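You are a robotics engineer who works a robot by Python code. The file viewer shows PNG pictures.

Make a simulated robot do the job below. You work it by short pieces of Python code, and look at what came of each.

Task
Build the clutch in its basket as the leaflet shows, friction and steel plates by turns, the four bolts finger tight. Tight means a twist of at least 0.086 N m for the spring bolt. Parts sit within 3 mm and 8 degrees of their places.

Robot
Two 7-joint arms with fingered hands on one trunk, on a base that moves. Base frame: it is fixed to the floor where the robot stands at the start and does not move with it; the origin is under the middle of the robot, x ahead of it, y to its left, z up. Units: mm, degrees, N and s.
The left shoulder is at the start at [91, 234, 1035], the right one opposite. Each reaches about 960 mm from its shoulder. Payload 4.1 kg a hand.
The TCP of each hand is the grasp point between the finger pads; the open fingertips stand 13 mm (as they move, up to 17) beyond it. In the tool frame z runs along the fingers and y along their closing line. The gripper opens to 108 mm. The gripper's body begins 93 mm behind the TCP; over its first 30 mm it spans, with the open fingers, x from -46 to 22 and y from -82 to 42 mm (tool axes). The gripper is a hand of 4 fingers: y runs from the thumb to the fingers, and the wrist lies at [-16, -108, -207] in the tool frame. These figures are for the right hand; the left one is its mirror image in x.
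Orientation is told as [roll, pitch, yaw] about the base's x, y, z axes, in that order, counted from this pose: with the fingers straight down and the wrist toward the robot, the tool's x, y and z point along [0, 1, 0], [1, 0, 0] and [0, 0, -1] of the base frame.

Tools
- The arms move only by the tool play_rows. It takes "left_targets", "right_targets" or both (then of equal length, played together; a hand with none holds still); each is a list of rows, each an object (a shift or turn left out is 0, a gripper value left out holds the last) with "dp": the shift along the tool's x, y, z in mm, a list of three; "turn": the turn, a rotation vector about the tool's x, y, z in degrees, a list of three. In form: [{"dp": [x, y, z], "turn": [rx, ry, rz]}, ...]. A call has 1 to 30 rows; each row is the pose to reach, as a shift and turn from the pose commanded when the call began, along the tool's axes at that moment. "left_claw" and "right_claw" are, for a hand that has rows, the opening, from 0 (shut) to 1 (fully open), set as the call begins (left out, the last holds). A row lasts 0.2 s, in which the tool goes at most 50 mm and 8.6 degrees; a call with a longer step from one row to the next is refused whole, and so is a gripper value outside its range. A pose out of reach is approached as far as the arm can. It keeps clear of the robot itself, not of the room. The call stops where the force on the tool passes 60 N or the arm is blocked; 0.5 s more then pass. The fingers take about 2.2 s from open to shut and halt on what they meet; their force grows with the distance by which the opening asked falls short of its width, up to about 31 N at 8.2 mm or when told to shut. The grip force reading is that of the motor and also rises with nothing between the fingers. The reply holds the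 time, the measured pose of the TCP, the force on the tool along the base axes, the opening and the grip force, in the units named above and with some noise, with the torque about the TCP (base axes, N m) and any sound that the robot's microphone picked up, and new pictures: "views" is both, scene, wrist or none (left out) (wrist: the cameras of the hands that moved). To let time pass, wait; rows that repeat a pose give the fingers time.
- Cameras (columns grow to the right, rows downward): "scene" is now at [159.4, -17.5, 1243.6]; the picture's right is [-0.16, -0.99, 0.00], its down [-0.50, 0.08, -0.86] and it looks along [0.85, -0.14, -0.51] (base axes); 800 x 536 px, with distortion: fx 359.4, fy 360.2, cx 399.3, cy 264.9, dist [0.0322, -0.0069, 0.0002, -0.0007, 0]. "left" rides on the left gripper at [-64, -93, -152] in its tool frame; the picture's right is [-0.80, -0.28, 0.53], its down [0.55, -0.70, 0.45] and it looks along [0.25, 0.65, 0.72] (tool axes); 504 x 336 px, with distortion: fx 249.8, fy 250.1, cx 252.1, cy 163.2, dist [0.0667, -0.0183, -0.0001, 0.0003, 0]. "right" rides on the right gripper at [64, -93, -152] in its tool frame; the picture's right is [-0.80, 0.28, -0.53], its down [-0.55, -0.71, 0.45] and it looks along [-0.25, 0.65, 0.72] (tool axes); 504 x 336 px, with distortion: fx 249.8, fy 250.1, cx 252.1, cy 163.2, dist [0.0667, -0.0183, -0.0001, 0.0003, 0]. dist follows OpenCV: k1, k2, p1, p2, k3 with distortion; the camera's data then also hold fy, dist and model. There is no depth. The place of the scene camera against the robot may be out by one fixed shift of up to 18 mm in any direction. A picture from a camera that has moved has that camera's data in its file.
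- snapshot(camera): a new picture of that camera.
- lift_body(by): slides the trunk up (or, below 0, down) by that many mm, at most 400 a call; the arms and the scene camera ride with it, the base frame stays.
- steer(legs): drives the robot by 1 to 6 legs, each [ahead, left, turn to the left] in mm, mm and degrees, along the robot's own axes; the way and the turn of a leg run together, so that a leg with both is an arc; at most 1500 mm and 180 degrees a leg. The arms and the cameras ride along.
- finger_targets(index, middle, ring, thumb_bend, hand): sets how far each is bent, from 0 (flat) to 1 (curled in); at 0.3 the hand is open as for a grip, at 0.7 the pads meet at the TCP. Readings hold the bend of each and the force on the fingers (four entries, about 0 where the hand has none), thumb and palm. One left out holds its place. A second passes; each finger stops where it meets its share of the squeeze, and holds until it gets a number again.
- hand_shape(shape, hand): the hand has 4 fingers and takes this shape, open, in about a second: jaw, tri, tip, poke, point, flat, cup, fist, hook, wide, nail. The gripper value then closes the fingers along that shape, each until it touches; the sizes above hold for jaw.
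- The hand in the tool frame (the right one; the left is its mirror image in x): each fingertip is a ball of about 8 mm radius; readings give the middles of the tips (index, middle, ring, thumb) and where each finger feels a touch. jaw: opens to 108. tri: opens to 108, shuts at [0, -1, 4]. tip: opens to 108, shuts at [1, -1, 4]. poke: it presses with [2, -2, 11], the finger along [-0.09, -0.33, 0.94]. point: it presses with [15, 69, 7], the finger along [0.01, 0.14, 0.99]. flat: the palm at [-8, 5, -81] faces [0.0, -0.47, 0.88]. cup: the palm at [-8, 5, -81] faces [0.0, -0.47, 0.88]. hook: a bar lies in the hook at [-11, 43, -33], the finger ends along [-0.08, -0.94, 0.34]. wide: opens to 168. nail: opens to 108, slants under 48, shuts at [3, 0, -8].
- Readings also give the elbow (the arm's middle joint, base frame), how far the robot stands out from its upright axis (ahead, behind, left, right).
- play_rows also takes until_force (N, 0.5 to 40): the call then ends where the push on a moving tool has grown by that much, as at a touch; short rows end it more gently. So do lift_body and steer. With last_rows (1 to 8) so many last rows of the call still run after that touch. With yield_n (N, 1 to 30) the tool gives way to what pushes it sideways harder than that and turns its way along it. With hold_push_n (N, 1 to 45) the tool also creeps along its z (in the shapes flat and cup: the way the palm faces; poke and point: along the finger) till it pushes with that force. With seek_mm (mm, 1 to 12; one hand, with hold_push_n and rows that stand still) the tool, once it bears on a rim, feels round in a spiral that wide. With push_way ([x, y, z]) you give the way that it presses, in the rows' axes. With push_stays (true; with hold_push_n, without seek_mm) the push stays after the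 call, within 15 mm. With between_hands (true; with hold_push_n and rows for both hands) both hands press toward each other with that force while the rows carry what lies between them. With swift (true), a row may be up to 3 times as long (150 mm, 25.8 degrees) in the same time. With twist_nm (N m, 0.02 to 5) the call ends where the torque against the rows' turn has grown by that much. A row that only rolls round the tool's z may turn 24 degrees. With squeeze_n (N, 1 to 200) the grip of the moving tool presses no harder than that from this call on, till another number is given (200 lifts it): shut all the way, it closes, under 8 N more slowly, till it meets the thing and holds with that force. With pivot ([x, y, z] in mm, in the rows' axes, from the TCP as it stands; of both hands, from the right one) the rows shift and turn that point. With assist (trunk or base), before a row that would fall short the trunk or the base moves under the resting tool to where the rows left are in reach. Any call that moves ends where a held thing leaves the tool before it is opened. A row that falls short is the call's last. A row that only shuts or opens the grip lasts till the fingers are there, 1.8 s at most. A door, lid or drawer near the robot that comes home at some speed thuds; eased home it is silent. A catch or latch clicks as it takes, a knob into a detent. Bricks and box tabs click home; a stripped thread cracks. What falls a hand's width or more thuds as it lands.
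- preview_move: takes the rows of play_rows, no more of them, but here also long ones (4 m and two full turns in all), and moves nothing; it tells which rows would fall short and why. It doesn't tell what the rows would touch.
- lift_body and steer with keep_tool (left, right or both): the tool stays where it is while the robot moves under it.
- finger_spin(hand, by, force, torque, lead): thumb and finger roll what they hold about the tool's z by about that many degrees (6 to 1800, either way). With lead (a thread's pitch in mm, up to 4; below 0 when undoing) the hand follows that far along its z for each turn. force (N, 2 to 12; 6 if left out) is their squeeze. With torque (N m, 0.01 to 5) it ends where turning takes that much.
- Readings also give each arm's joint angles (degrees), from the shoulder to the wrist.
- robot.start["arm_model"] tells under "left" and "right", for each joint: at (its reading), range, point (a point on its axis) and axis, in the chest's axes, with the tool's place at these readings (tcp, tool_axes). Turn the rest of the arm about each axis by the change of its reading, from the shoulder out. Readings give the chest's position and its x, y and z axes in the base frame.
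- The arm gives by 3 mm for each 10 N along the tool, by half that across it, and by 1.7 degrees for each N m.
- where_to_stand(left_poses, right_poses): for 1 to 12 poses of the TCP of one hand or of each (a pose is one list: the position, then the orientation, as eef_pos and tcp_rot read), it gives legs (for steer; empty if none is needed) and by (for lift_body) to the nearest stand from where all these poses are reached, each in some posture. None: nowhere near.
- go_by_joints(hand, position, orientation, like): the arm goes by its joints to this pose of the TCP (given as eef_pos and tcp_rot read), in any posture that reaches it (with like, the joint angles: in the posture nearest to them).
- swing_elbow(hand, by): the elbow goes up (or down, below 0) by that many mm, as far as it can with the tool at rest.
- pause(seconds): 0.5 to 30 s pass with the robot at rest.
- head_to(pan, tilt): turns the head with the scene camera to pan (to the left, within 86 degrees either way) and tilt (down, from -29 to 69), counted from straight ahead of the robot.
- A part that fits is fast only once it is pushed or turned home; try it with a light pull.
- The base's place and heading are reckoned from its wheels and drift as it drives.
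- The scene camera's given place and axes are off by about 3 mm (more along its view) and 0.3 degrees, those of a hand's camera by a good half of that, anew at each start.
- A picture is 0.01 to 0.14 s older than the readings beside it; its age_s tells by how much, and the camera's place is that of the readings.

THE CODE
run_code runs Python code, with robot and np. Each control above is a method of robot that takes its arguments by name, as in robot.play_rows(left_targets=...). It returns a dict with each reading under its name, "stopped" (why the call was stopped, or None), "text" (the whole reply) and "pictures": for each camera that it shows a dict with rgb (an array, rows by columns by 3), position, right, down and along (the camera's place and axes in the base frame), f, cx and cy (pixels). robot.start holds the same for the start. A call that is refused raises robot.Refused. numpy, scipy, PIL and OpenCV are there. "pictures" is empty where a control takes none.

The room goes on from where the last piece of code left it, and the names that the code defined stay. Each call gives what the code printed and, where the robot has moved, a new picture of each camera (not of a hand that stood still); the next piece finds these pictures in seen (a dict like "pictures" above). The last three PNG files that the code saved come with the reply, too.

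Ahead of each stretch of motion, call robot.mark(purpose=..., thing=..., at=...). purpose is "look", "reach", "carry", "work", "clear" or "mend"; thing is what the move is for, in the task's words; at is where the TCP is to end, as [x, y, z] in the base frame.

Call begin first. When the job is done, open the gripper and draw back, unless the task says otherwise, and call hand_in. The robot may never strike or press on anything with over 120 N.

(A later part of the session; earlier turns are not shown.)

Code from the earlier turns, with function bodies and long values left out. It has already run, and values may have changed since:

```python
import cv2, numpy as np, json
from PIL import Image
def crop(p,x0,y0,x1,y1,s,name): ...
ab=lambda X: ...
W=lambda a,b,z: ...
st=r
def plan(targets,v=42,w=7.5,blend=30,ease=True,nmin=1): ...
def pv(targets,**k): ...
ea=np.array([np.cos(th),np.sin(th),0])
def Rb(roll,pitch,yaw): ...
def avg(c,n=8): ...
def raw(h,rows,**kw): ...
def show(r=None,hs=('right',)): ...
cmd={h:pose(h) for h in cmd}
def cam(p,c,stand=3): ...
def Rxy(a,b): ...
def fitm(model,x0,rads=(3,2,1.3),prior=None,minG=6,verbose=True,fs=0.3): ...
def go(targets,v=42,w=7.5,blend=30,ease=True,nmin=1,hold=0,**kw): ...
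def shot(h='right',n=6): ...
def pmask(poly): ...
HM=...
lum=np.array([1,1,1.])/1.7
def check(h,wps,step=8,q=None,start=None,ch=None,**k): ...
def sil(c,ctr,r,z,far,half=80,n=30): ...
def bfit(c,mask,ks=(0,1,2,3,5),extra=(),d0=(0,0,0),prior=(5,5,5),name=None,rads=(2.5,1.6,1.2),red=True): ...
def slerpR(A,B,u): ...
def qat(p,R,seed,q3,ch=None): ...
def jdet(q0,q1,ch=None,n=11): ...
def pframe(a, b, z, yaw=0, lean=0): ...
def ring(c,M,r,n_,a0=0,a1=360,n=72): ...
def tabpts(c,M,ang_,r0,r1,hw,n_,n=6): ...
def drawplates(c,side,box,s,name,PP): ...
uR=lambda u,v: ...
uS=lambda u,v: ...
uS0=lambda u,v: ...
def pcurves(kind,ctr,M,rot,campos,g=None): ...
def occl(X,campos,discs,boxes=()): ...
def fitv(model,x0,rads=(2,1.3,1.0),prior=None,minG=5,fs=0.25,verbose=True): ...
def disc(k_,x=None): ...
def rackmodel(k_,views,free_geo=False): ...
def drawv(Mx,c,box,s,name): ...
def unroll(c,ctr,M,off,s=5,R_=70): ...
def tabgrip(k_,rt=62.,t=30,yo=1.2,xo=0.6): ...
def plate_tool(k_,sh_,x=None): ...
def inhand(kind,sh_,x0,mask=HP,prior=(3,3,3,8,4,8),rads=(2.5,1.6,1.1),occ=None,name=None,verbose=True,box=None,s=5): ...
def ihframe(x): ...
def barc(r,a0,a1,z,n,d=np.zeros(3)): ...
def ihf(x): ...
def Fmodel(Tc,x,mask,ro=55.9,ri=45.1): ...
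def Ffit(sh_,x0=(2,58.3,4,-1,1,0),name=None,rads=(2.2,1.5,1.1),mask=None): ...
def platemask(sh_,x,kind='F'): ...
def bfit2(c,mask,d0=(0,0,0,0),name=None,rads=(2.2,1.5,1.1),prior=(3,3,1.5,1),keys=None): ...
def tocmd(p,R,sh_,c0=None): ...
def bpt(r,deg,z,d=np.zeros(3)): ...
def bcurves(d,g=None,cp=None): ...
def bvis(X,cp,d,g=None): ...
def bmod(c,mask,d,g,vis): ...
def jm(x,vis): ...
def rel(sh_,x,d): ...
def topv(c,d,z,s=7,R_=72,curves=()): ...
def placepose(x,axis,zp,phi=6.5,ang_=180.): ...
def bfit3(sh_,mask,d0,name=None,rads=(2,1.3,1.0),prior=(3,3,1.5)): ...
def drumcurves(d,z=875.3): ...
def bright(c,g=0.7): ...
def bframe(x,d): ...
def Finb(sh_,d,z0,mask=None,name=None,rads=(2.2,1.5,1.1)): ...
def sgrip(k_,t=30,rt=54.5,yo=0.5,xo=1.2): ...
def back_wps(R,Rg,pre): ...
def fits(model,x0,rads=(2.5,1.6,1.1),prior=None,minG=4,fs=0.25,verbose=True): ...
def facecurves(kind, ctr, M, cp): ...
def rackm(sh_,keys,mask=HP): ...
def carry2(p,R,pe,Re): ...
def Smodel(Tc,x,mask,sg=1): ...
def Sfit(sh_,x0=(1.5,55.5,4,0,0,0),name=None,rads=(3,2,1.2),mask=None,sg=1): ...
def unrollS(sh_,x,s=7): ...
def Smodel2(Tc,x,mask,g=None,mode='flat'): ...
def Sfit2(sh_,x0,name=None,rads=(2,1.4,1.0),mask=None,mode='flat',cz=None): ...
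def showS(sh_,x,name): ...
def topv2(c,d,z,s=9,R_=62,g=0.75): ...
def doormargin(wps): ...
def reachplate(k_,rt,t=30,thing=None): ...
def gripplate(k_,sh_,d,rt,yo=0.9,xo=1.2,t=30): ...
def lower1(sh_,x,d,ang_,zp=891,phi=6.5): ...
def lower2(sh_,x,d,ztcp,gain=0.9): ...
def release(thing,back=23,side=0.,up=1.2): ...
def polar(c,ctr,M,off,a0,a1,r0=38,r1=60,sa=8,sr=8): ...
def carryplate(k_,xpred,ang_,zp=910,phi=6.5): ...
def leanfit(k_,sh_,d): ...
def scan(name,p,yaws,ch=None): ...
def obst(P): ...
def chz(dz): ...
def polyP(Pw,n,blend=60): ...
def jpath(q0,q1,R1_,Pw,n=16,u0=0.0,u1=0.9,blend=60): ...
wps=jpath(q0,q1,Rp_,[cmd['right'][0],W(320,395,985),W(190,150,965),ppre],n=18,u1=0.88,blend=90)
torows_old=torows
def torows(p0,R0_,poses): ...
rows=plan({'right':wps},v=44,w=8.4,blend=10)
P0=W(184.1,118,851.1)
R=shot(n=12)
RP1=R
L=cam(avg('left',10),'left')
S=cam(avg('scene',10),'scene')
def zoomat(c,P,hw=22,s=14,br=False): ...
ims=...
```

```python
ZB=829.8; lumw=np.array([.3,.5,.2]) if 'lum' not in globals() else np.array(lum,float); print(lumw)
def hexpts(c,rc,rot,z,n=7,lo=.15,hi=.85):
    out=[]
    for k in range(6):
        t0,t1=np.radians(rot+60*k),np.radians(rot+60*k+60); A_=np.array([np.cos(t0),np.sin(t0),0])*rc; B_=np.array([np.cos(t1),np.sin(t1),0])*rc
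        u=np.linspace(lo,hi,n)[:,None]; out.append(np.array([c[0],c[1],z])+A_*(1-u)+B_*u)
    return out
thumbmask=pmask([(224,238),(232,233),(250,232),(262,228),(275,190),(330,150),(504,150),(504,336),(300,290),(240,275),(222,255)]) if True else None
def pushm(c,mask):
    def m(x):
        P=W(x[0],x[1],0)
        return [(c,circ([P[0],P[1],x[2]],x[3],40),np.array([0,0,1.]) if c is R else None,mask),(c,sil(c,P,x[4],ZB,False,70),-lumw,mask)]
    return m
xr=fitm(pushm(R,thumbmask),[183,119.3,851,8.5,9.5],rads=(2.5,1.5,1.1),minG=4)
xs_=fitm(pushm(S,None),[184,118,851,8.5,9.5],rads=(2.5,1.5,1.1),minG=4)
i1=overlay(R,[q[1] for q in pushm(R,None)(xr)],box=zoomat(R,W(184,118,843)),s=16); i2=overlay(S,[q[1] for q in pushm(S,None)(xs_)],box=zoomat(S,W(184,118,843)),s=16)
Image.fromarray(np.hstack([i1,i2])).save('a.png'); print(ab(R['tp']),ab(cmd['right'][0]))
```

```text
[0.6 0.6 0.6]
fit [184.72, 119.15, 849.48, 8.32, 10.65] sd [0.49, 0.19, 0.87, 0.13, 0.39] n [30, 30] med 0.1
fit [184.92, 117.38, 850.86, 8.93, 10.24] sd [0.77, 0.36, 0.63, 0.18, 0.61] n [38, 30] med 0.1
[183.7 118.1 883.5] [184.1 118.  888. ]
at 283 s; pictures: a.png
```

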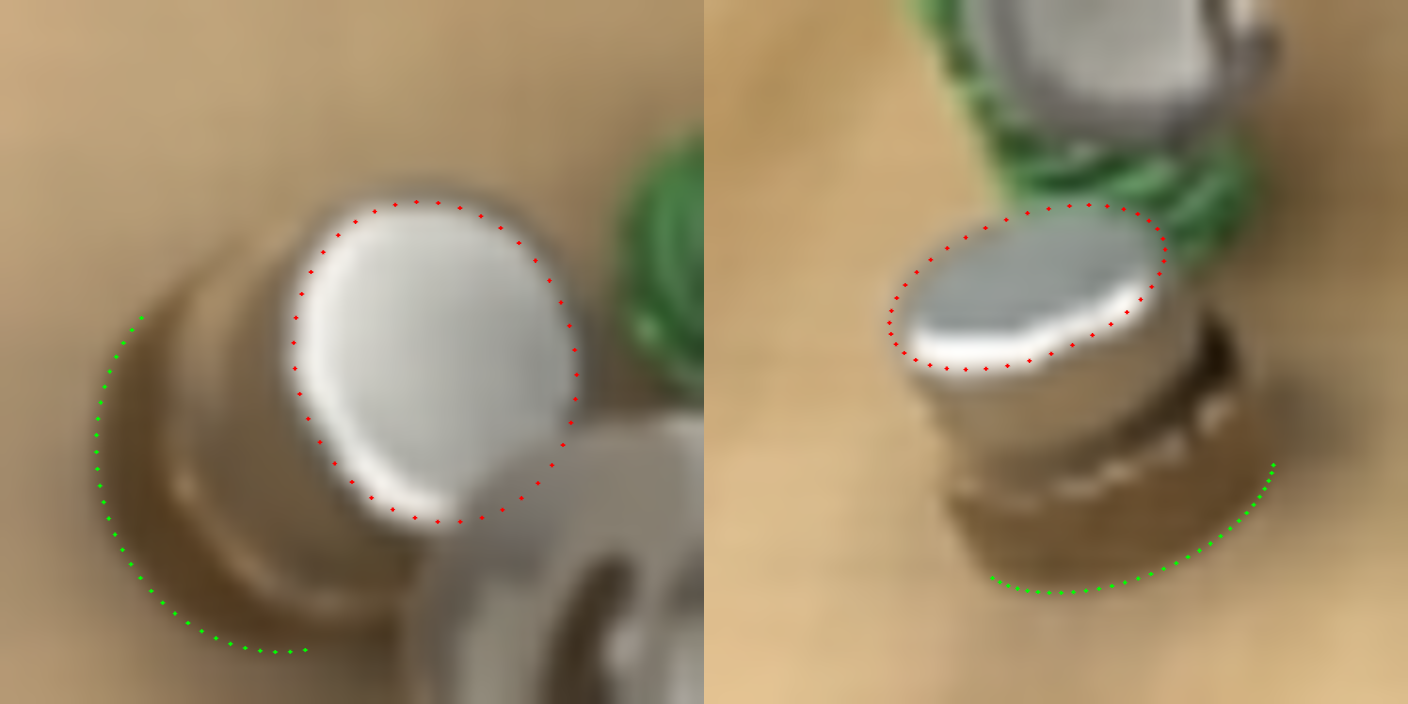

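```python
cmd['right']=(R['tp'].copy(),R['tR'].copy())
Rg=Rb(0,0,52); PU=W(184.75,119.1,850.3)
pg=PU-Rg@np.array([0.3,-1.2,0.3])
go({'right':[(pg+[0,0,16],Rg),(pg,Rg)]},v=6,ease=False,blend=3,until_force=3); show()
R=shot(n=8); RP2=R; print(ab(R['tp']),ab(pg))
overlay(R,[circ(PU,8.6,24),sil(R,PU,10.5,ZB,False,70,20)],box=(195,185,285,265),s=12,name='a.png');
```

```text
t 284.6 stopped None base [296.1, -261.2, 52.0] chest z 924.5
  right [694.0, 100.8, 852.9] [-0.4, 0.3, 76.0] ab [186.  116.9 852.9] F [-0.3, 0.1, 0.3] Fm None M [0.02, 0.0, 0.0] w 27.0 0.1 ff [0.0, 0.0, 0.1, 0.0, 0.0, 0.0]
    tips [[-0.6, 21.7, 4.3], [-10.0, -4.2, -49.9], [-26.4, -8.0, -60.8], [-1.1, -23.2, 3.2]] touch None q [94.7, 64.8, -68.2, 116.9, -99.1, 71.2, -126.5] el [ 223.9  529.9 1057.6]
  ["right joints allow a turn about the tool's z of: [340.0, -30.0]"]
[185.4 116.7 852.7] [185.7 118.3 850.6]
at 285 s; pictures: scene, right, a.png
```

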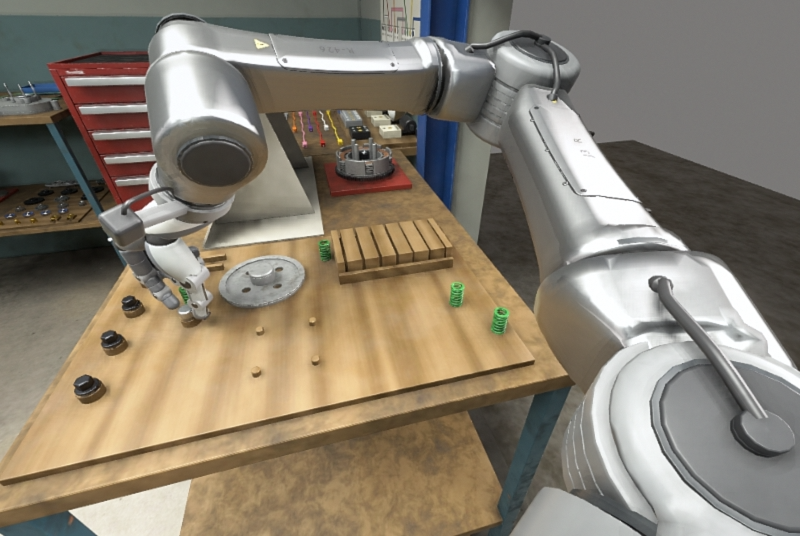

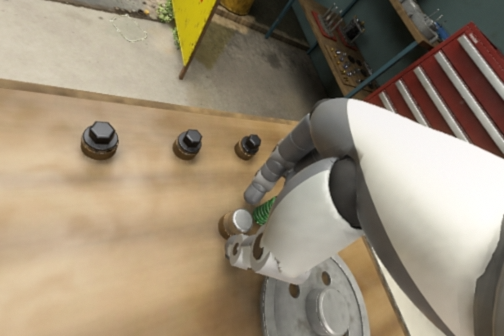

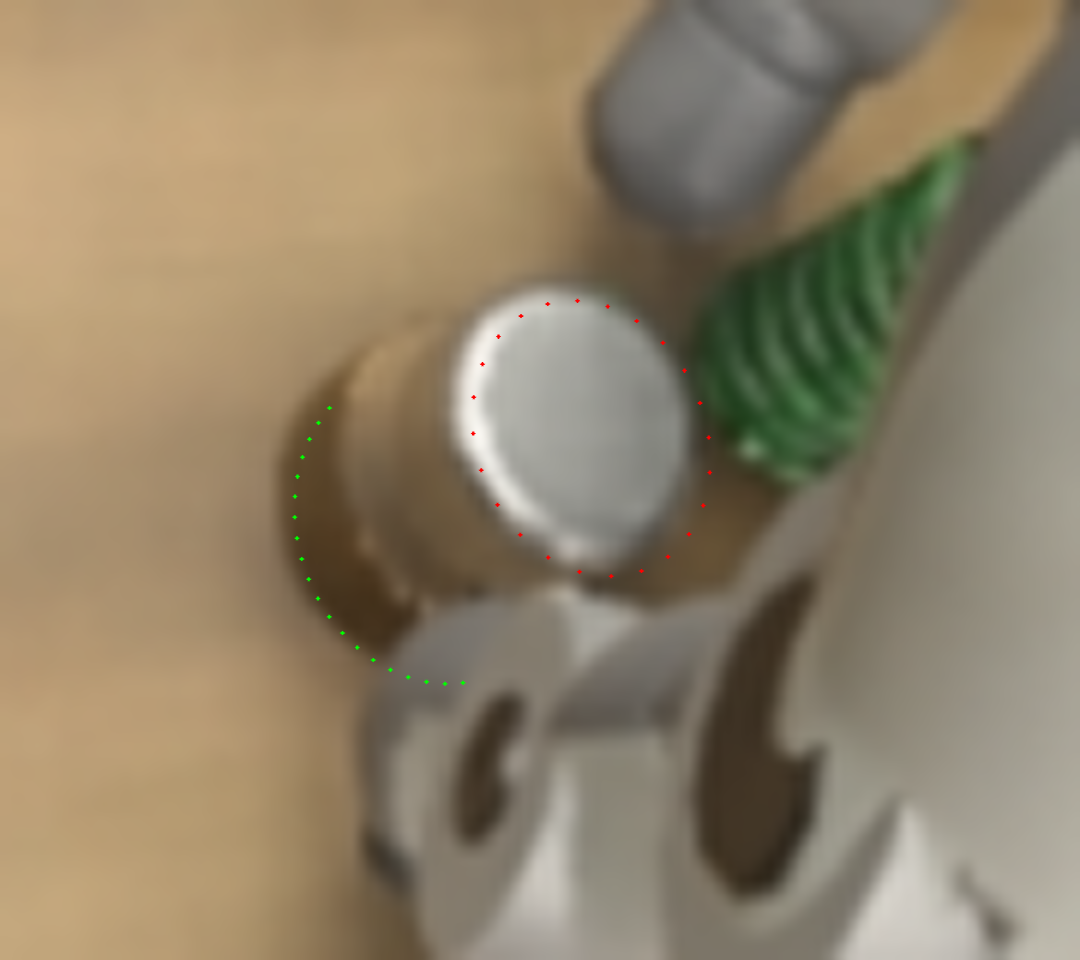

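```python
def intool(sh_,P): return sh_['tR'].T@(np.array(P)-sh_['tp'])
def pushm2(c,mask,zt=850.0):
    def m(x):
        P=W(x[0],x[1],0)
        return [(c,circ([P[0],P[1],zt+x[2]],8.35,40),np.array([0,0,1.]),mask),(c,sil(c,P,10.6,ZB+x[2],False,70),-lumw,mask)]
    return m
for c in (RP1,RP2):
    x=fitm(pushm2(c,thumbmask,849.6),[184.5,118.5,0],rads=(2.5,1.5,1.1),minG=4,prior=[9,9,1.5])
    print(x,'tool',intool(c,W(x[0],x[1],850.3+x[2])))
```

```text
fit [184.73, 119.16, -0.13] sd [0.53, 0.21, 1.01] n [30, 30] med 0.09
[184.7 119.2  -0.1] tool [-1.4 -0.4 33.4]
fit [183.35, 118.15, 1.01] sd [0.58, 0.24, 0.97] n [40, 21] med 0.11
[183.4 118.2   1. ] tool [ 0.7 -2.4  1.4]
at 285 s; pictures: none, as the robot has not moved
```

```python
raw('right',[{'dp':[0.1,-0.8,1.8]}])
raw('right',[{'dp':[0,0,0]}],right_claw=0.0,squeeze_n=10); show()
R=shot(n=8); RP3=R
Image.fromarray(crop(R,195,185,285,265,12)).save('a.png')
p,Rc=cmd['right']
wpsP=[(p+[0,0,35],Rc),(W(215,255,950),Rb(0,0,45)),(W(335,385,965),Rb(0,0,25)),(W(480,402,955),Rb(0,0,6)),(W(600,401.3,935),Rb(0,0,-2)),(W(607.3,401.3,918),Rb(0,0,-2))]
check('right',wpsP,step=6); pv({'right':wpsP},v=36,blend=30);
```

```text
t 286.3 stopped None base [296.1, -261.2, 52.0] chest z 924.4
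  right [696.0, 99.4, 850.0] [-0.3, 0.3, 76.0] ab [187.3 119.  850. ] F [0.5, -0.9, -0.4] Fm [-0.09, -0.26, 0.25] M [-0.03, 0.0, -0.03] w 14.6 9.9 ff [6.6, 0.0, 0.0, 0.0, 7.4, 0.1]
    tips [[1.2, 14.4, 4.3], [-8.7, -3.7, -52.6], [-27.2, -8.1, -62.3], [-0.2, -14.5, 3.0]] touch [[0.8, 8.3, 4.0], None, None, [0.9, -9.1, 3.4]] q [94.6, 64.9, -68.2, 117.2, -99.3, 71.1, -126.4] el [ 222.1  531.7 1057.5]
  ["right joints allow a turn about the tool's z of: [340.0, -30.0]"]
0 [185.2 118.9 860.7] [  95.4   65.3  -67.6  116.4  -97.7   71.5 -127.2] 0 el [ 221.7  533.2 1062.4] {}
6 [195.5 166.1 906.7] [  97.2   73.4  -64.7  116.8  -90.8   74.1 -131.9] 0 el [ 200.3  582.4 1078.8] {}
12 [209.3 228.9 937.3] [  96.9   83.6  -62.3  117.6  -84.9   75.7 -137.8] 0 el [ 167.1  643.1 1083.3] {}
18 [244.4 286.8 953.7] [  95.4   92.   -61.9  114.7  -82.7   76.7 -143.1] 0 el [ 134.3  688.  1080.4] {}
24 [292.5 338.9 959.7] [  93.5   97.2  -63.   109.3  -83.5   77.2 -146.7] 0 el [ 111.5  713.4 1076.2] {}
30 [346.1 384.1 963.8] [  92.1   98.9  -64.5  101.5  -86.    78.  -148.8] 0 el [ 104.   721.6 1073.3] {'door': 46}
36 [416.2 394.5 959.4] [  92.    93.3  -66.5   90.2  -92.1   79.1 -146.8] 0 el [ 131.9  695.9 1070.3] {}
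42 [486.8 401.4 953.4] [  92.3   86.3  -68.5   76.6  -97.5   79.4 -146.2] 0 el [ 162.5  660.2 1066.7] {}
48 [557.  401.6 942.2] [  92.4   77.7  -70.    59.7 -100.7   77.2 -150.3] 0 el [ 193.8  612.2 1059.9] {}
53 [607.3 401.3 918. ] [  91.3   70.5  -70.6   45.4 -101.9   73.5 -154.7] 0 el [ 215.5  569.8 1047.4] {}
worst {'leaf': 50, 'rack': 118, 'door': 46, 'post': 119, 'bench': 71} err 0.0 dq 3.4 end q [  91.3   70.5  -70.6   45.4 -101.9   73.5 -154.7] el [ 215.5  569.8 1047.4]
20 every row is in reach
right fingertips at the last pose, as now bent (base frame): [[1208.0, 18.0, 916.0], [1195.0, 2.0, 974.0], [1198.0, -16.0, 983.0], [1181.0, 7.0, 918.0]]
at 286 s; pictures: scene, right, a.png
```

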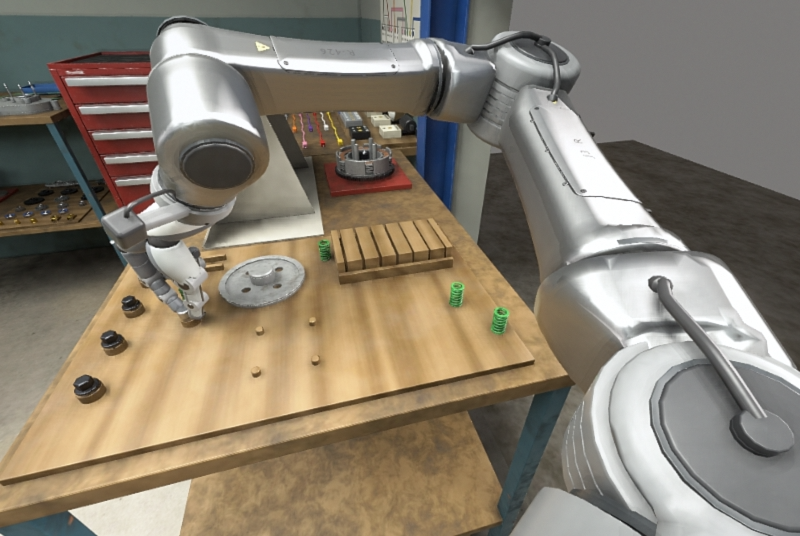

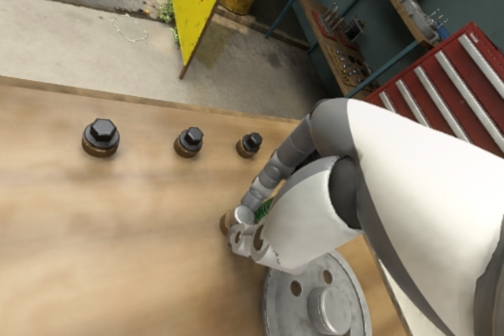

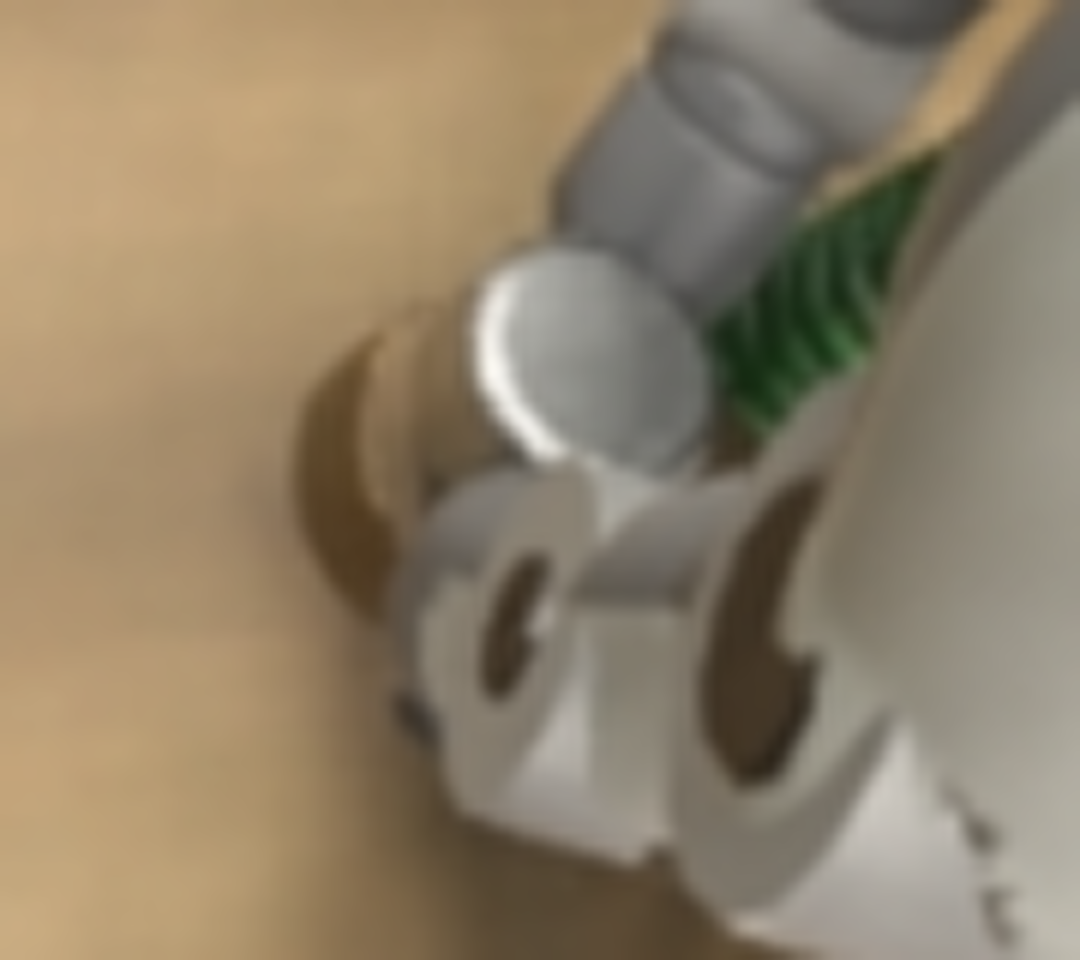

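```python
robot.mark(purpose='carry',thing='pusher',at=[float(v) for v in W(607.5,401.3,893)])
p,Rc=cmd['right']
go({'right':[(p+[0,0,14],Rc),(p+[0,0,38],Rc)]},v=8,ease=False,blend=2); show()
R=shot(n=8); RP4=R; S=cam(avg('scene',10),'scene'); SP4=S
i1=crop(R,210,195,270,255,14); i2=crop(S,*zoomat(S,R['tp']-[0,0,8],30),14)
Image.fromarray(np.hstack([i1,i2])).save('a.png')
```

```text
t 287.8 stopped None base [296.1, -261.2, 52.0] chest z 923.3
  right [694.5, 99.8, 889.5] [-0.3, 0.3, 76.0] ab [186.1 118.  889.5] F [0.6, 0.7, -0.4] Fm None M [-0.02, -0.01, 0.01] w 13.2 10.3 ff [8.7, 0.0, 0.0, 0.0, 8.8, 0.1]
    tips [[1.2, 14.4, 4.3], [-9.7, -3.0, -64.2], [-26.6, -3.7, -71.2], [-0.3, -14.2, 2.9]] touch [[1.3, 9.6, 5.0], None, None, [1.5, -8.2, 4.1]] q [98.3, 65.8, -67.4, 114.6, -94.5, 73.0, -129.1] el [ 215.   534.  1076.6]
  ["right joints allow a turn about the tool's z of: [340.0, -30.0]"]
at 288 s; pictures: scene, right, a.png
```

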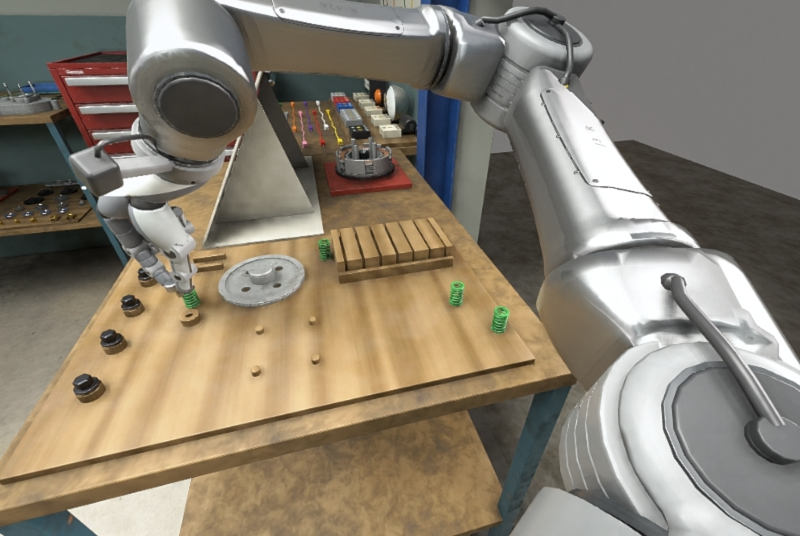

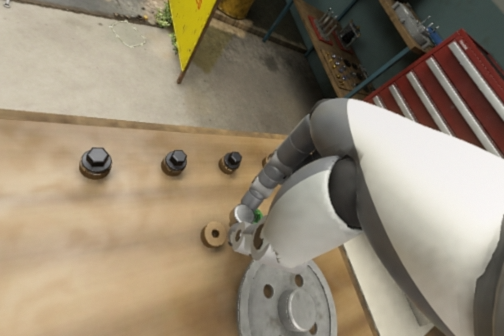

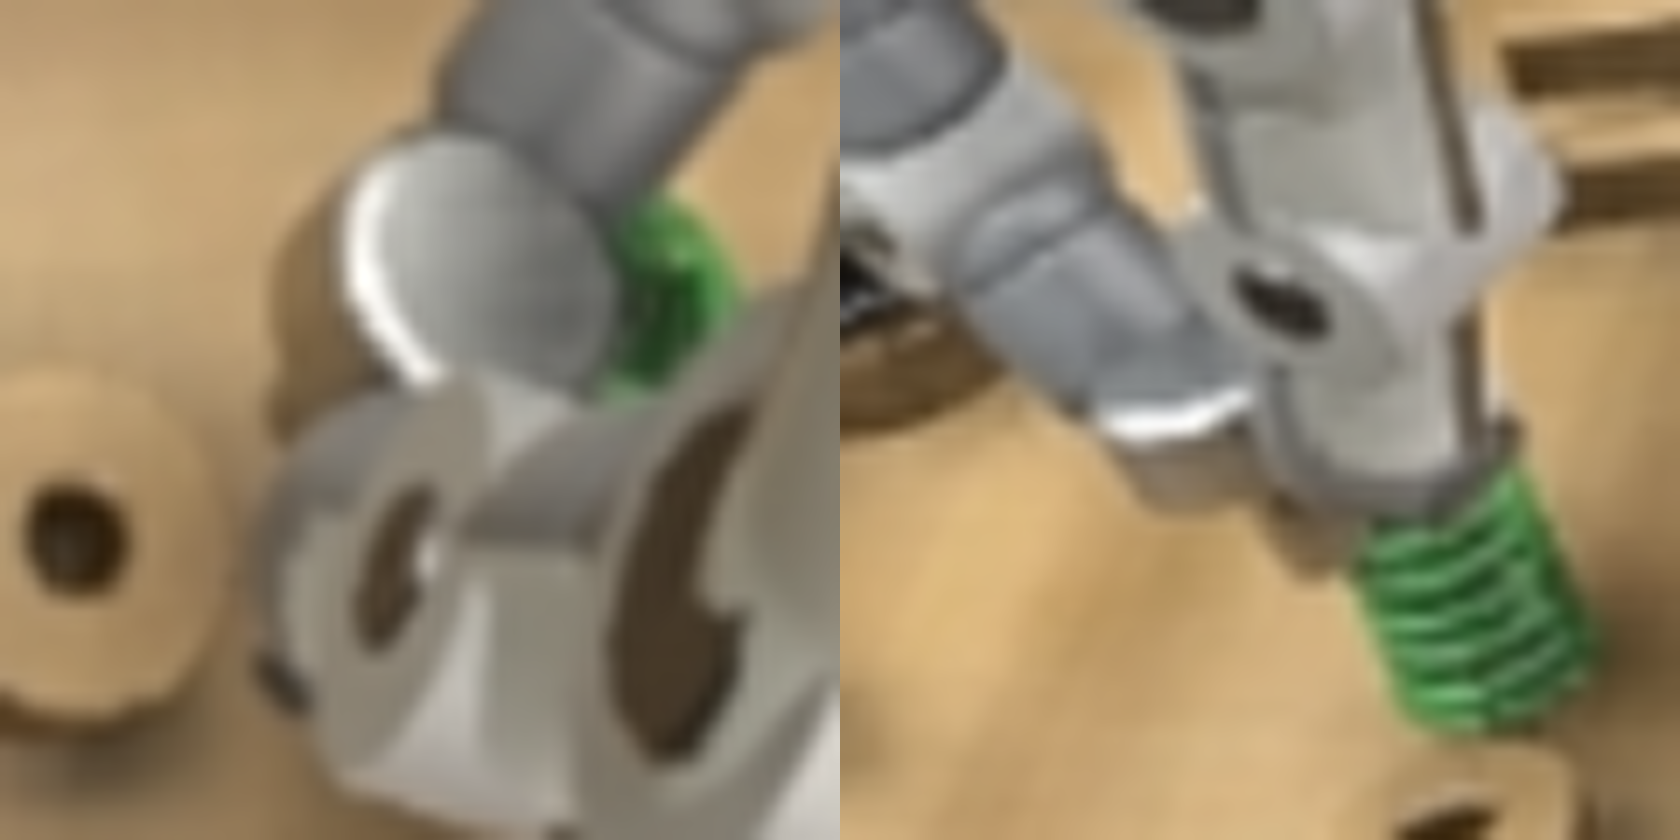

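```python
def cylsil(cp,A_,ax,r,z0,z1,n=8):
    v=np.array(cp)-A_; v=v-ax*(v@ax); D=np.linalg.norm(v); v/=D; w=np.cross(ax,v); out=[]
    for s in (1,-1):
        o=r*(r/D*v+s*np.sqrt(1-(r/D)**2)*w); zz=np.linspace(z0,z1,n)[::s]; out.append(A_+o+zz[:,None]*ax)
    return out
def arc(cp,A_,ax,r,z,near,half=80,n=20):
    v=np.array(cp)-A_; v=v-ax*(v@ax); v/=np.linalg.norm(v); v*=1 if near else -1; w=np.cross(-ax,v); t=np.radians(np.linspace(-half,half,n))
    return A_+z*ax+r*(np.outer(np.cos(t),v)+np.outer(np.sin(t),w))
def inh(sh_,x):
    ax=sh_['tR']@Rxy(x[3],x[4])[:,2]; return sh_['tp']+sh_['tR']@np.array(x[:3]),ax   # top centre, axis (down)
def pushcurves(cp,A_,ax,hh=9.3,L_=20.6):
    return [arc(cp,A_,ax,8.35,0.2,True,175,36),arc(cp,A_,ax,8.6,hh,True)]+cylsil(cp,A_,ax,8.9,1,hh-.5)+cylsil(cp,A_,ax,3,hh+4,L_)+[arc(cp,A_,ax,2.9,L_,True,80,8)]
# scene shift from the empty socket
def sockm(c):
    return lambda x:[(c,sil(c,W(x[0],x[1],0),10.5,ZB,False,70),-lumw,None),(c,circ(W(x[0],x[1],x[2]),x[3],20),-lumw,None)]
sr=fitm(sockm(R),[184,118.5,838,3.4],rads=(2.5,1.5,1.1),minG=4); ss=fitm(sockm(S),[184.9,117.5,838,3.4],rads=(2,1.5,1.1),minG=4)
dS_=W(ss[0],ss[1],0)-W(sr[0],sr[1],0)
x=[0.9,0.2,-0.3,0,0]; A_,ax=inh(R,x)
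i1=overlay(R,pushcurves(R['position'],A_,ax),box=(210,195,270,255),s=14); i2=overlay(S,pushcurves(S['position'],A_+dS_,ax),box=zoomat(S,R['tp']-[0,0,8],30),s=14)
Image.fromarray(np.hstack([i1,i2])).save('a.png')
```

```text
fit [185.14, 117.38, 838.34, 3.48] sd [0.13, 0.12, 0.42, 0.13] n [30, 20] med 0.05
fit [185.25, 117.27, 838.79, 3.23] sd [0.24, 0.2, 0.34, 0.23] n [30, 20] med 0.1
at 288 s; pictures: a.png
```

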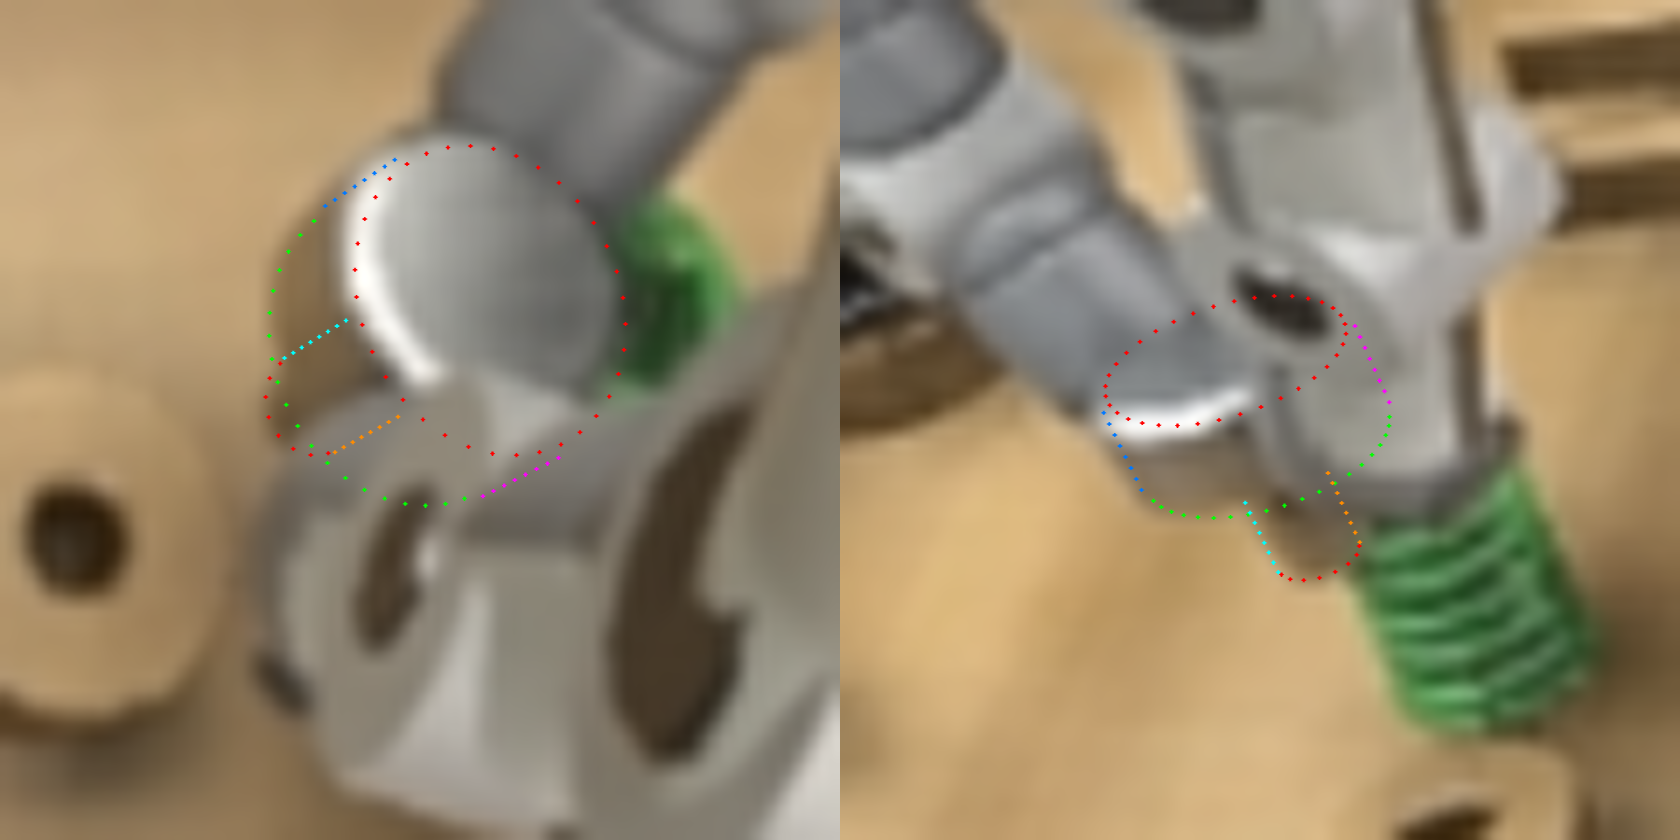

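```python
TM18=pmask([(227,232),(231,225),(238,222),(244,221),(250,223),(256,222),(264,215),(275,190),(330,150),(504,150),(504,336),(300,290),(240,275),(226,250)])
def pm_(x,vis=True):
    A_,ax=inh(R,x); cr=R['position']; cs=S['position']; As=A_+dS_+[0,0,x[7]]
    cR=pushcurves(cr,A_,ax,x[5],x[6]); cS=pushcurves(cs,As,ax,x[5],x[6])
    o=[(R,arc(cr,A_,ax,8.35,0.2,True,100,24),np.array([0,0,1.]),TM18),(R,cR[1][:9],-lumw,TM18),(R,cR[6][:5],-lumw,TM18),(R,arc(cr,A_,ax,8.7,0.4,False,40,8),None,TM18),
       (S,arc(cs,As,ax,8.35,0.2,True,80,20)[:11],np.array([0,0,1.]),None),(S,cS[1][:9],-lumw,None),(S,cS[4][3:],None,None),(S,cS[6][:6],-lumw,None),(S,cS[2],None,None)]
    return o
xP=fitm(pm_,[0.9,0.2,-0.3,0,0,9.3,20.6,0],rads=(1.8,1.3,1.0),minG=3,prior=[1,0.7,1,4,4,1,.6,.7])
A_,ax=inh(R,xP); tipP=intool(R,A_+ax*xP[6]); print('tip in tool',tipP)
o=pm_(xP)
i1=overlay(R,[q[1] for q in o if q[0] is R],box=(210,195,270,255),s=14); i2=overlay(S,[q[1] for q in o if q[0] is S],box=zoomat(S,R['tp']-[0,0,8],30),s=14)
Image.fromarray(np.hstack([i1,i2])).save('a.png')
```

```text
fit [1.7, 0.79, -0.2, 4.09, -2.65, 8.53, 20.24, -0.27] sd [0.26, 0.43, 0.63, 1.48, 0.83, 0.4, 0.48, 0.42] n [13, 8, 5, 8, 11, 9, 5, 4, 7] med 0.19
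tip in tool [ 0.8 -0.7 20. ]
at 288 s; pictures: a.png
```

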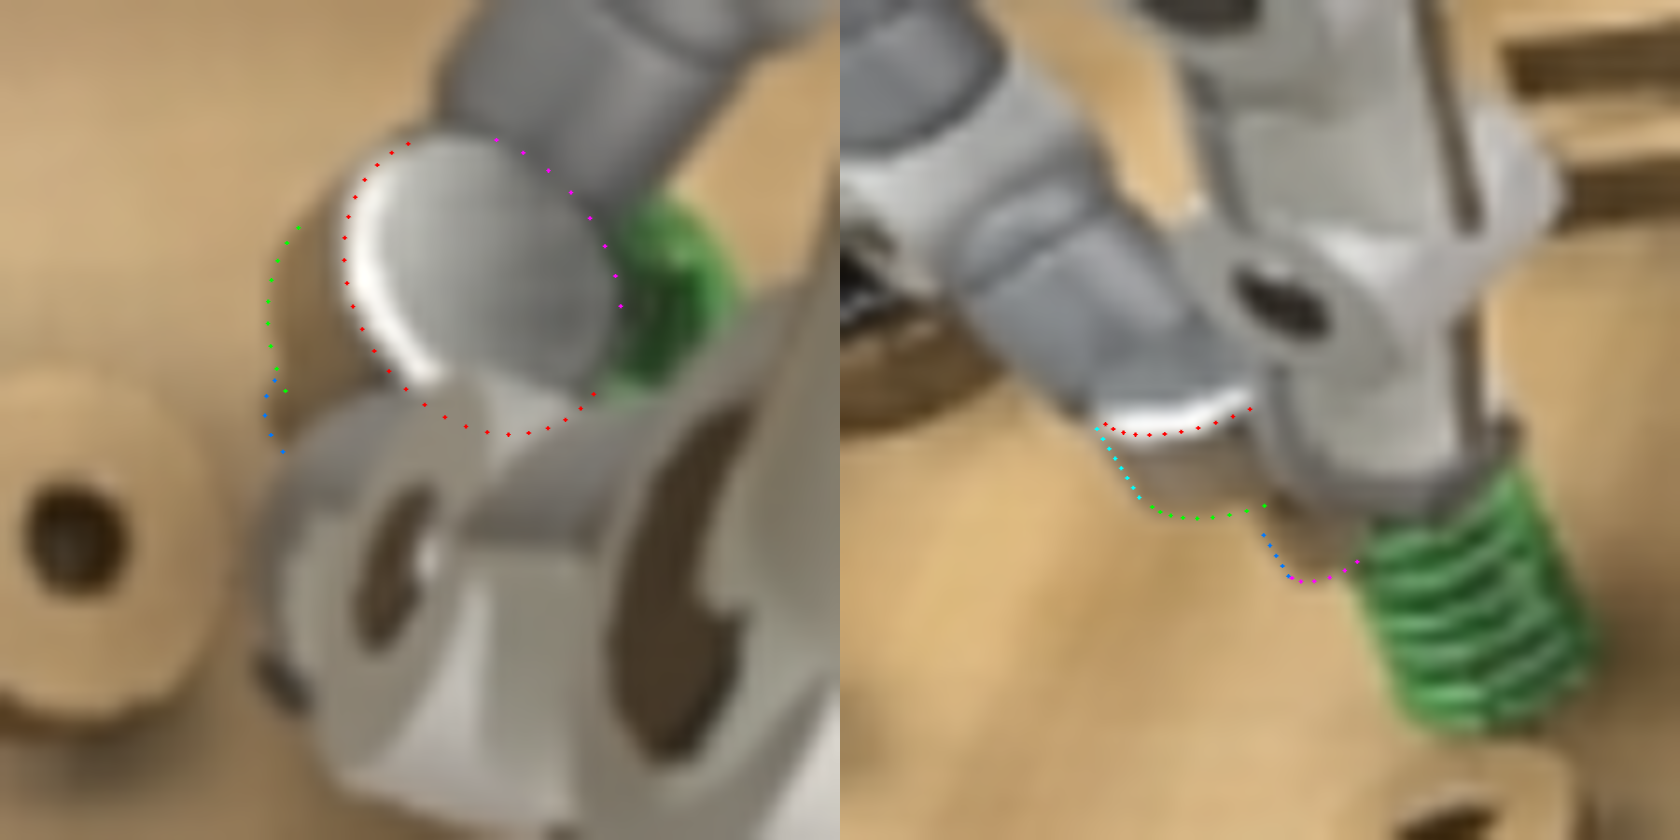

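```python
Rins=Rb(0,0,-1)@Rxy(0.6*xP[3],0.6*xP[4]).T
SH=W(607.3,401.3,883.6)
pe=SH+[0,0,17]-Rins@tipP
p,Rc=cmd['right']
wpsP=[(W(215,255,950),Rb(0,0,45)),(W(335,385,965),Rb(0,0,25)),(W(480,402,957),slerpR(Rb(0,0,25),Rins,0.75)),(pe-6*ea+[0,0,24],Rins),(pe,Rins)]
m=doormargin(wpsP); assert m['door']>15 and m['leaf']>20
go({'right':wpsP},v=34,blend=30); show()
R=shot(n=10); RP5=R
d=bfit(R,HM|TM18,name='b.png'); print(d, ab(SH+d))
Image.fromarray(crop(R,190,190,280,270,12)).save('a.png')
```

```text
worst {'leaf': 60, 'rack': 118, 'door': 45, 'post': 116, 'bench': 94} err 0.0 dq 3.3 end q [  90.6   72.9  -70.8   48.9 -100.8   70.4 -153.6] el [ 209.   587.2 1045.7]
t 293.0 stopped None base [296.1, -261.2, 52.0] chest z 924.5
  right [1196.4, 12.9, 922.6] [1.5, -2.5, 23.2] ab [609.3 401.5 922.6] F [-0.3, -0.6, 0.1] Fm None M [-0.03, -0.02, 0.02] w 13.8 4.6 ff [3.5, 0.1, 0.0, 0.0, 3.4, 0.0]
    tips [[1.0, 15.4, 3.7], [-9.2, -3.4, -61.5], [-27.4, -5.7, -69.1], [-0.3, -14.2, 2.9]] touch [[1.8, 8.7, 4.2], None, None, [2.1, -8.1, 4.9]] q [90.4, 72.8, -69.7, 49.0, -101.5, 70.8, -153.6] el [ 211.   586.5 1043.5]
  ["right joints allow a turn about the tool's z of: [60.0, -10.0]"]
fit [0.01, 0.2, -0.61] sd [0.13, 0.1, 0.36] n [10, 10, 10, 10, 10, 10, 8, 5, 0, 0, 13, 2] med 0.24
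[ 0.   0.2 -0.6] [607.4 401.1 883. ]
at 293 s; pictures: scene, right, b.png, a.png
```

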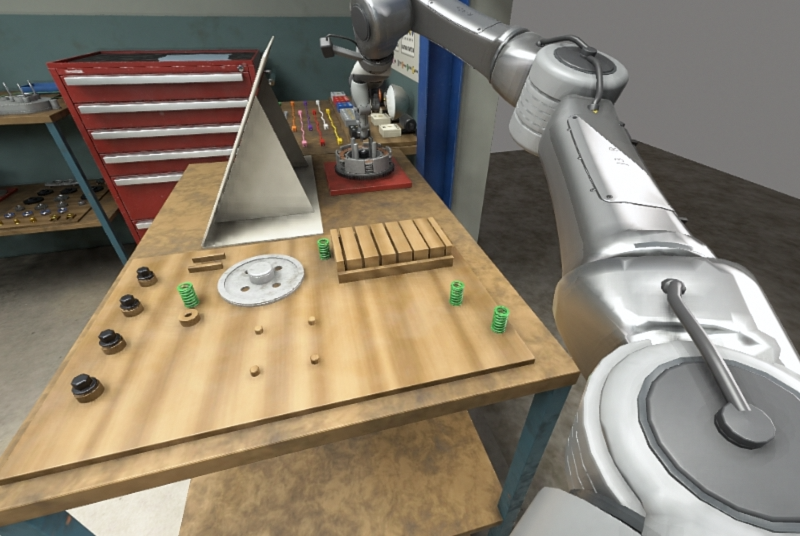

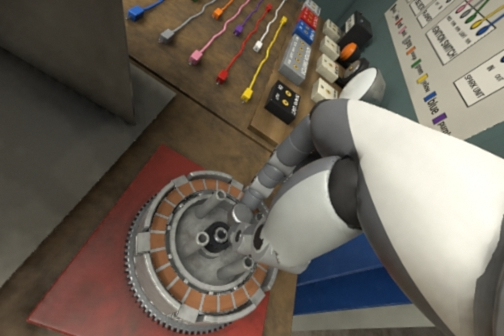

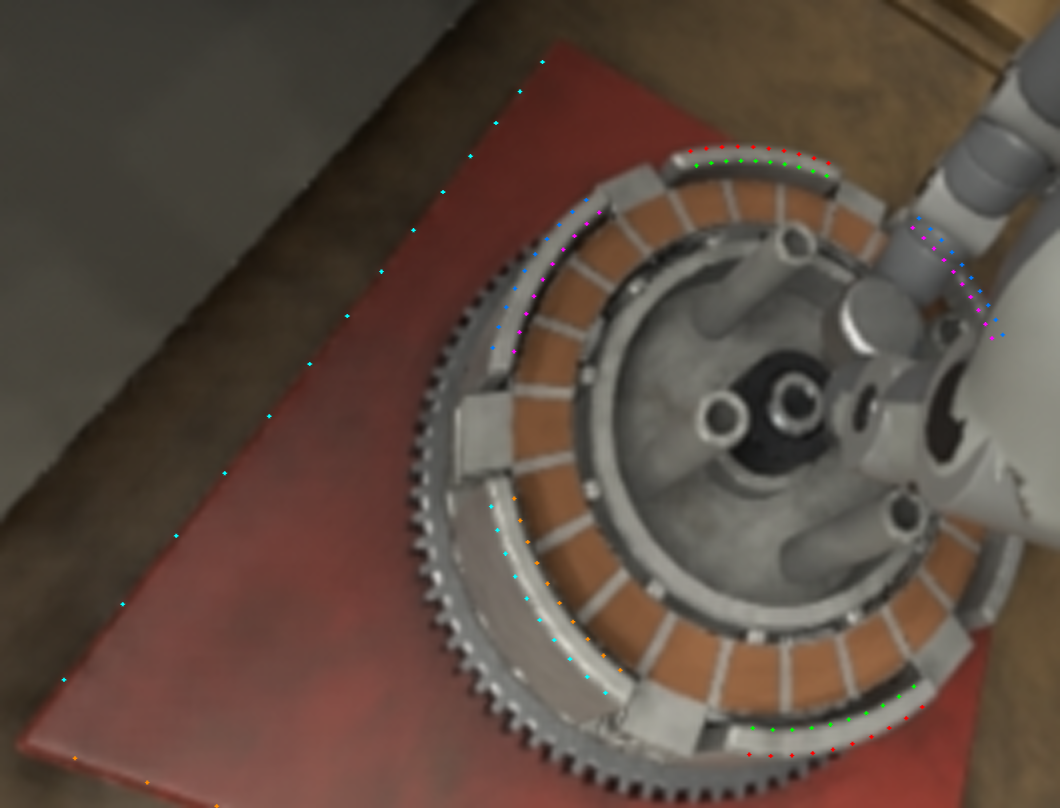

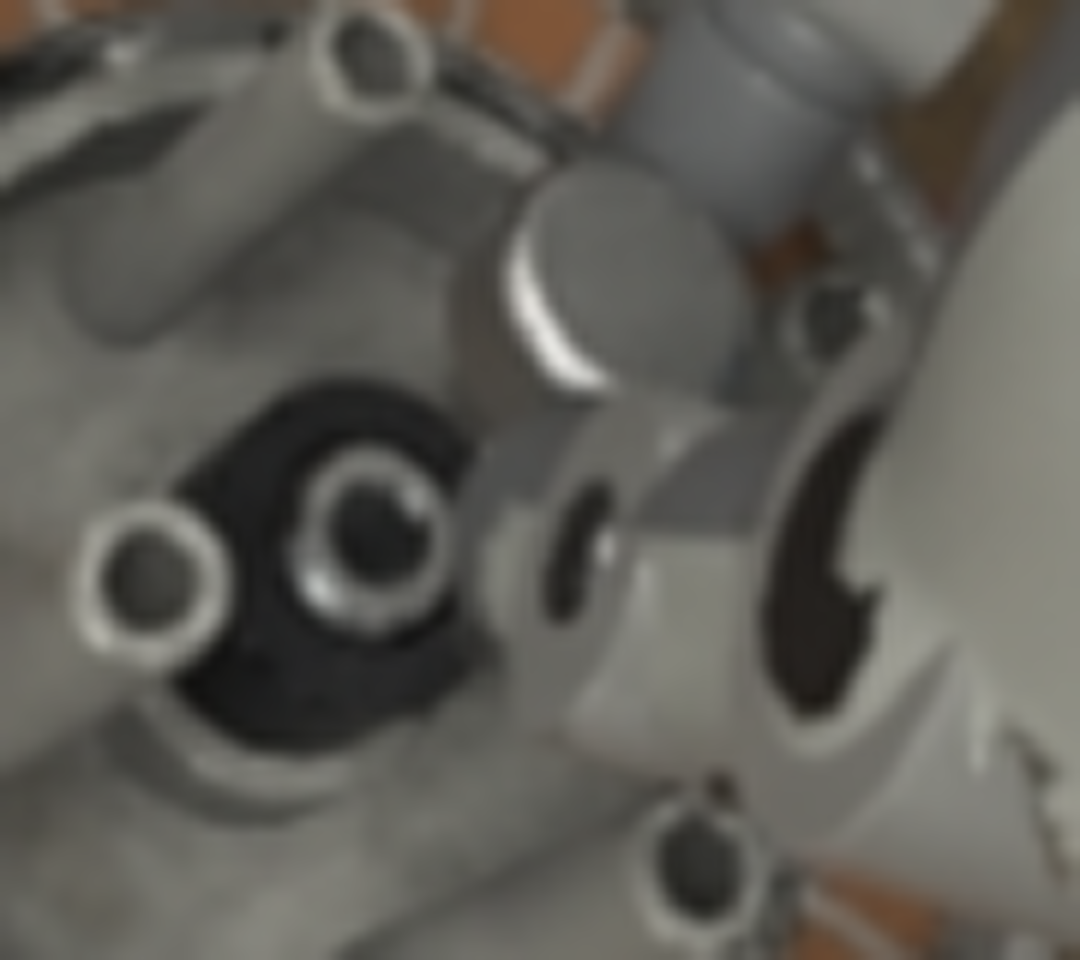

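```python
R=shot(n=16); RP5=R
def stretch(im,lo,hi): return np.clip((im.astype(float)-lo)*255/(hi-lo),0,255).astype(np.uint8)
def pm2(c):
    def m(x):
        A_,ax=inh(c,x); cr=c['position']; cR=pushcurves(cr,A_,ax,8.53,20.24)
        return [(c,arc(cr,A_,ax,8.35,0.2,True,100,24)[3:14],np.array([0,0,1.]),TM18),(c,cR[1][:9],-lumw,TM18),(c,arc(cr,A_,ax,8.7,0.4,False,70,14),None,TM18),(c,cR[2],None,TM18)]
    return m
x0=np.r_[xP[:5]]+[1.7,0,0,0,0]
x5=fitm(pm2(R),x0,rads=(1.6,1.2,1.0),minG=2,prior=[1.5,0.5,1,2,4])
A_,ax=inh(R,x5); tip5=intool(R,A_+ax*20.24); print('tip',tip5)
def shm(c): return lambda y:[(c,circ(SH+[y[0],y[1],0],y[2],24),-lumw,TM18),(c,circ(SH+[y[0],y[1],-0.3],y[3],24),lumw,TM18)]
y=fitm(shm(R),[0,0,3.5,6],rads=(2,1.3,1.0),minG=3); print(ab(SH+[y[0],y[1],0]),intool(R,SH+[y[0],y[1],0]))
i0=stretch(crop(R,208,195,263,250,16),20,150)
Rs=dict(R); Rs['rgb']=stretch(R['rgb'],20,150)
i1=overlay(Rs,[q[1] for q in pm2(R)(x5)]+[pushcurves(R['position'],A_,ax,8.53,20.24)[6]]+[q[1] for q in shm(R)(y)],box=(208,195,263,250),s=16)
Image.fromarray(np.hstack([i0,i1])).save('a.png'); print(st['right_finger forces'])
```

```text
fit [3.23, 0.64, 0.07, 4.82, -3.59] sd [0.27, 0.39, 0.64, 1.44, 1.57] n [11, 8, 11, 5] med 0.11
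tip [ 2.  -1.1 20.2]
fit [-0.25, 0.18, 3.6, 6.32] sd [0.17, 0.15, 0.15, 0.16] n [24, 21] med 0.17
[607.1 401.  883.6] [-0.2 -3.7 38.8]
[3.5, 0.1, 0.0, 0.0, 3.4, 0.0]
at 293 s; pictures: a.png
```

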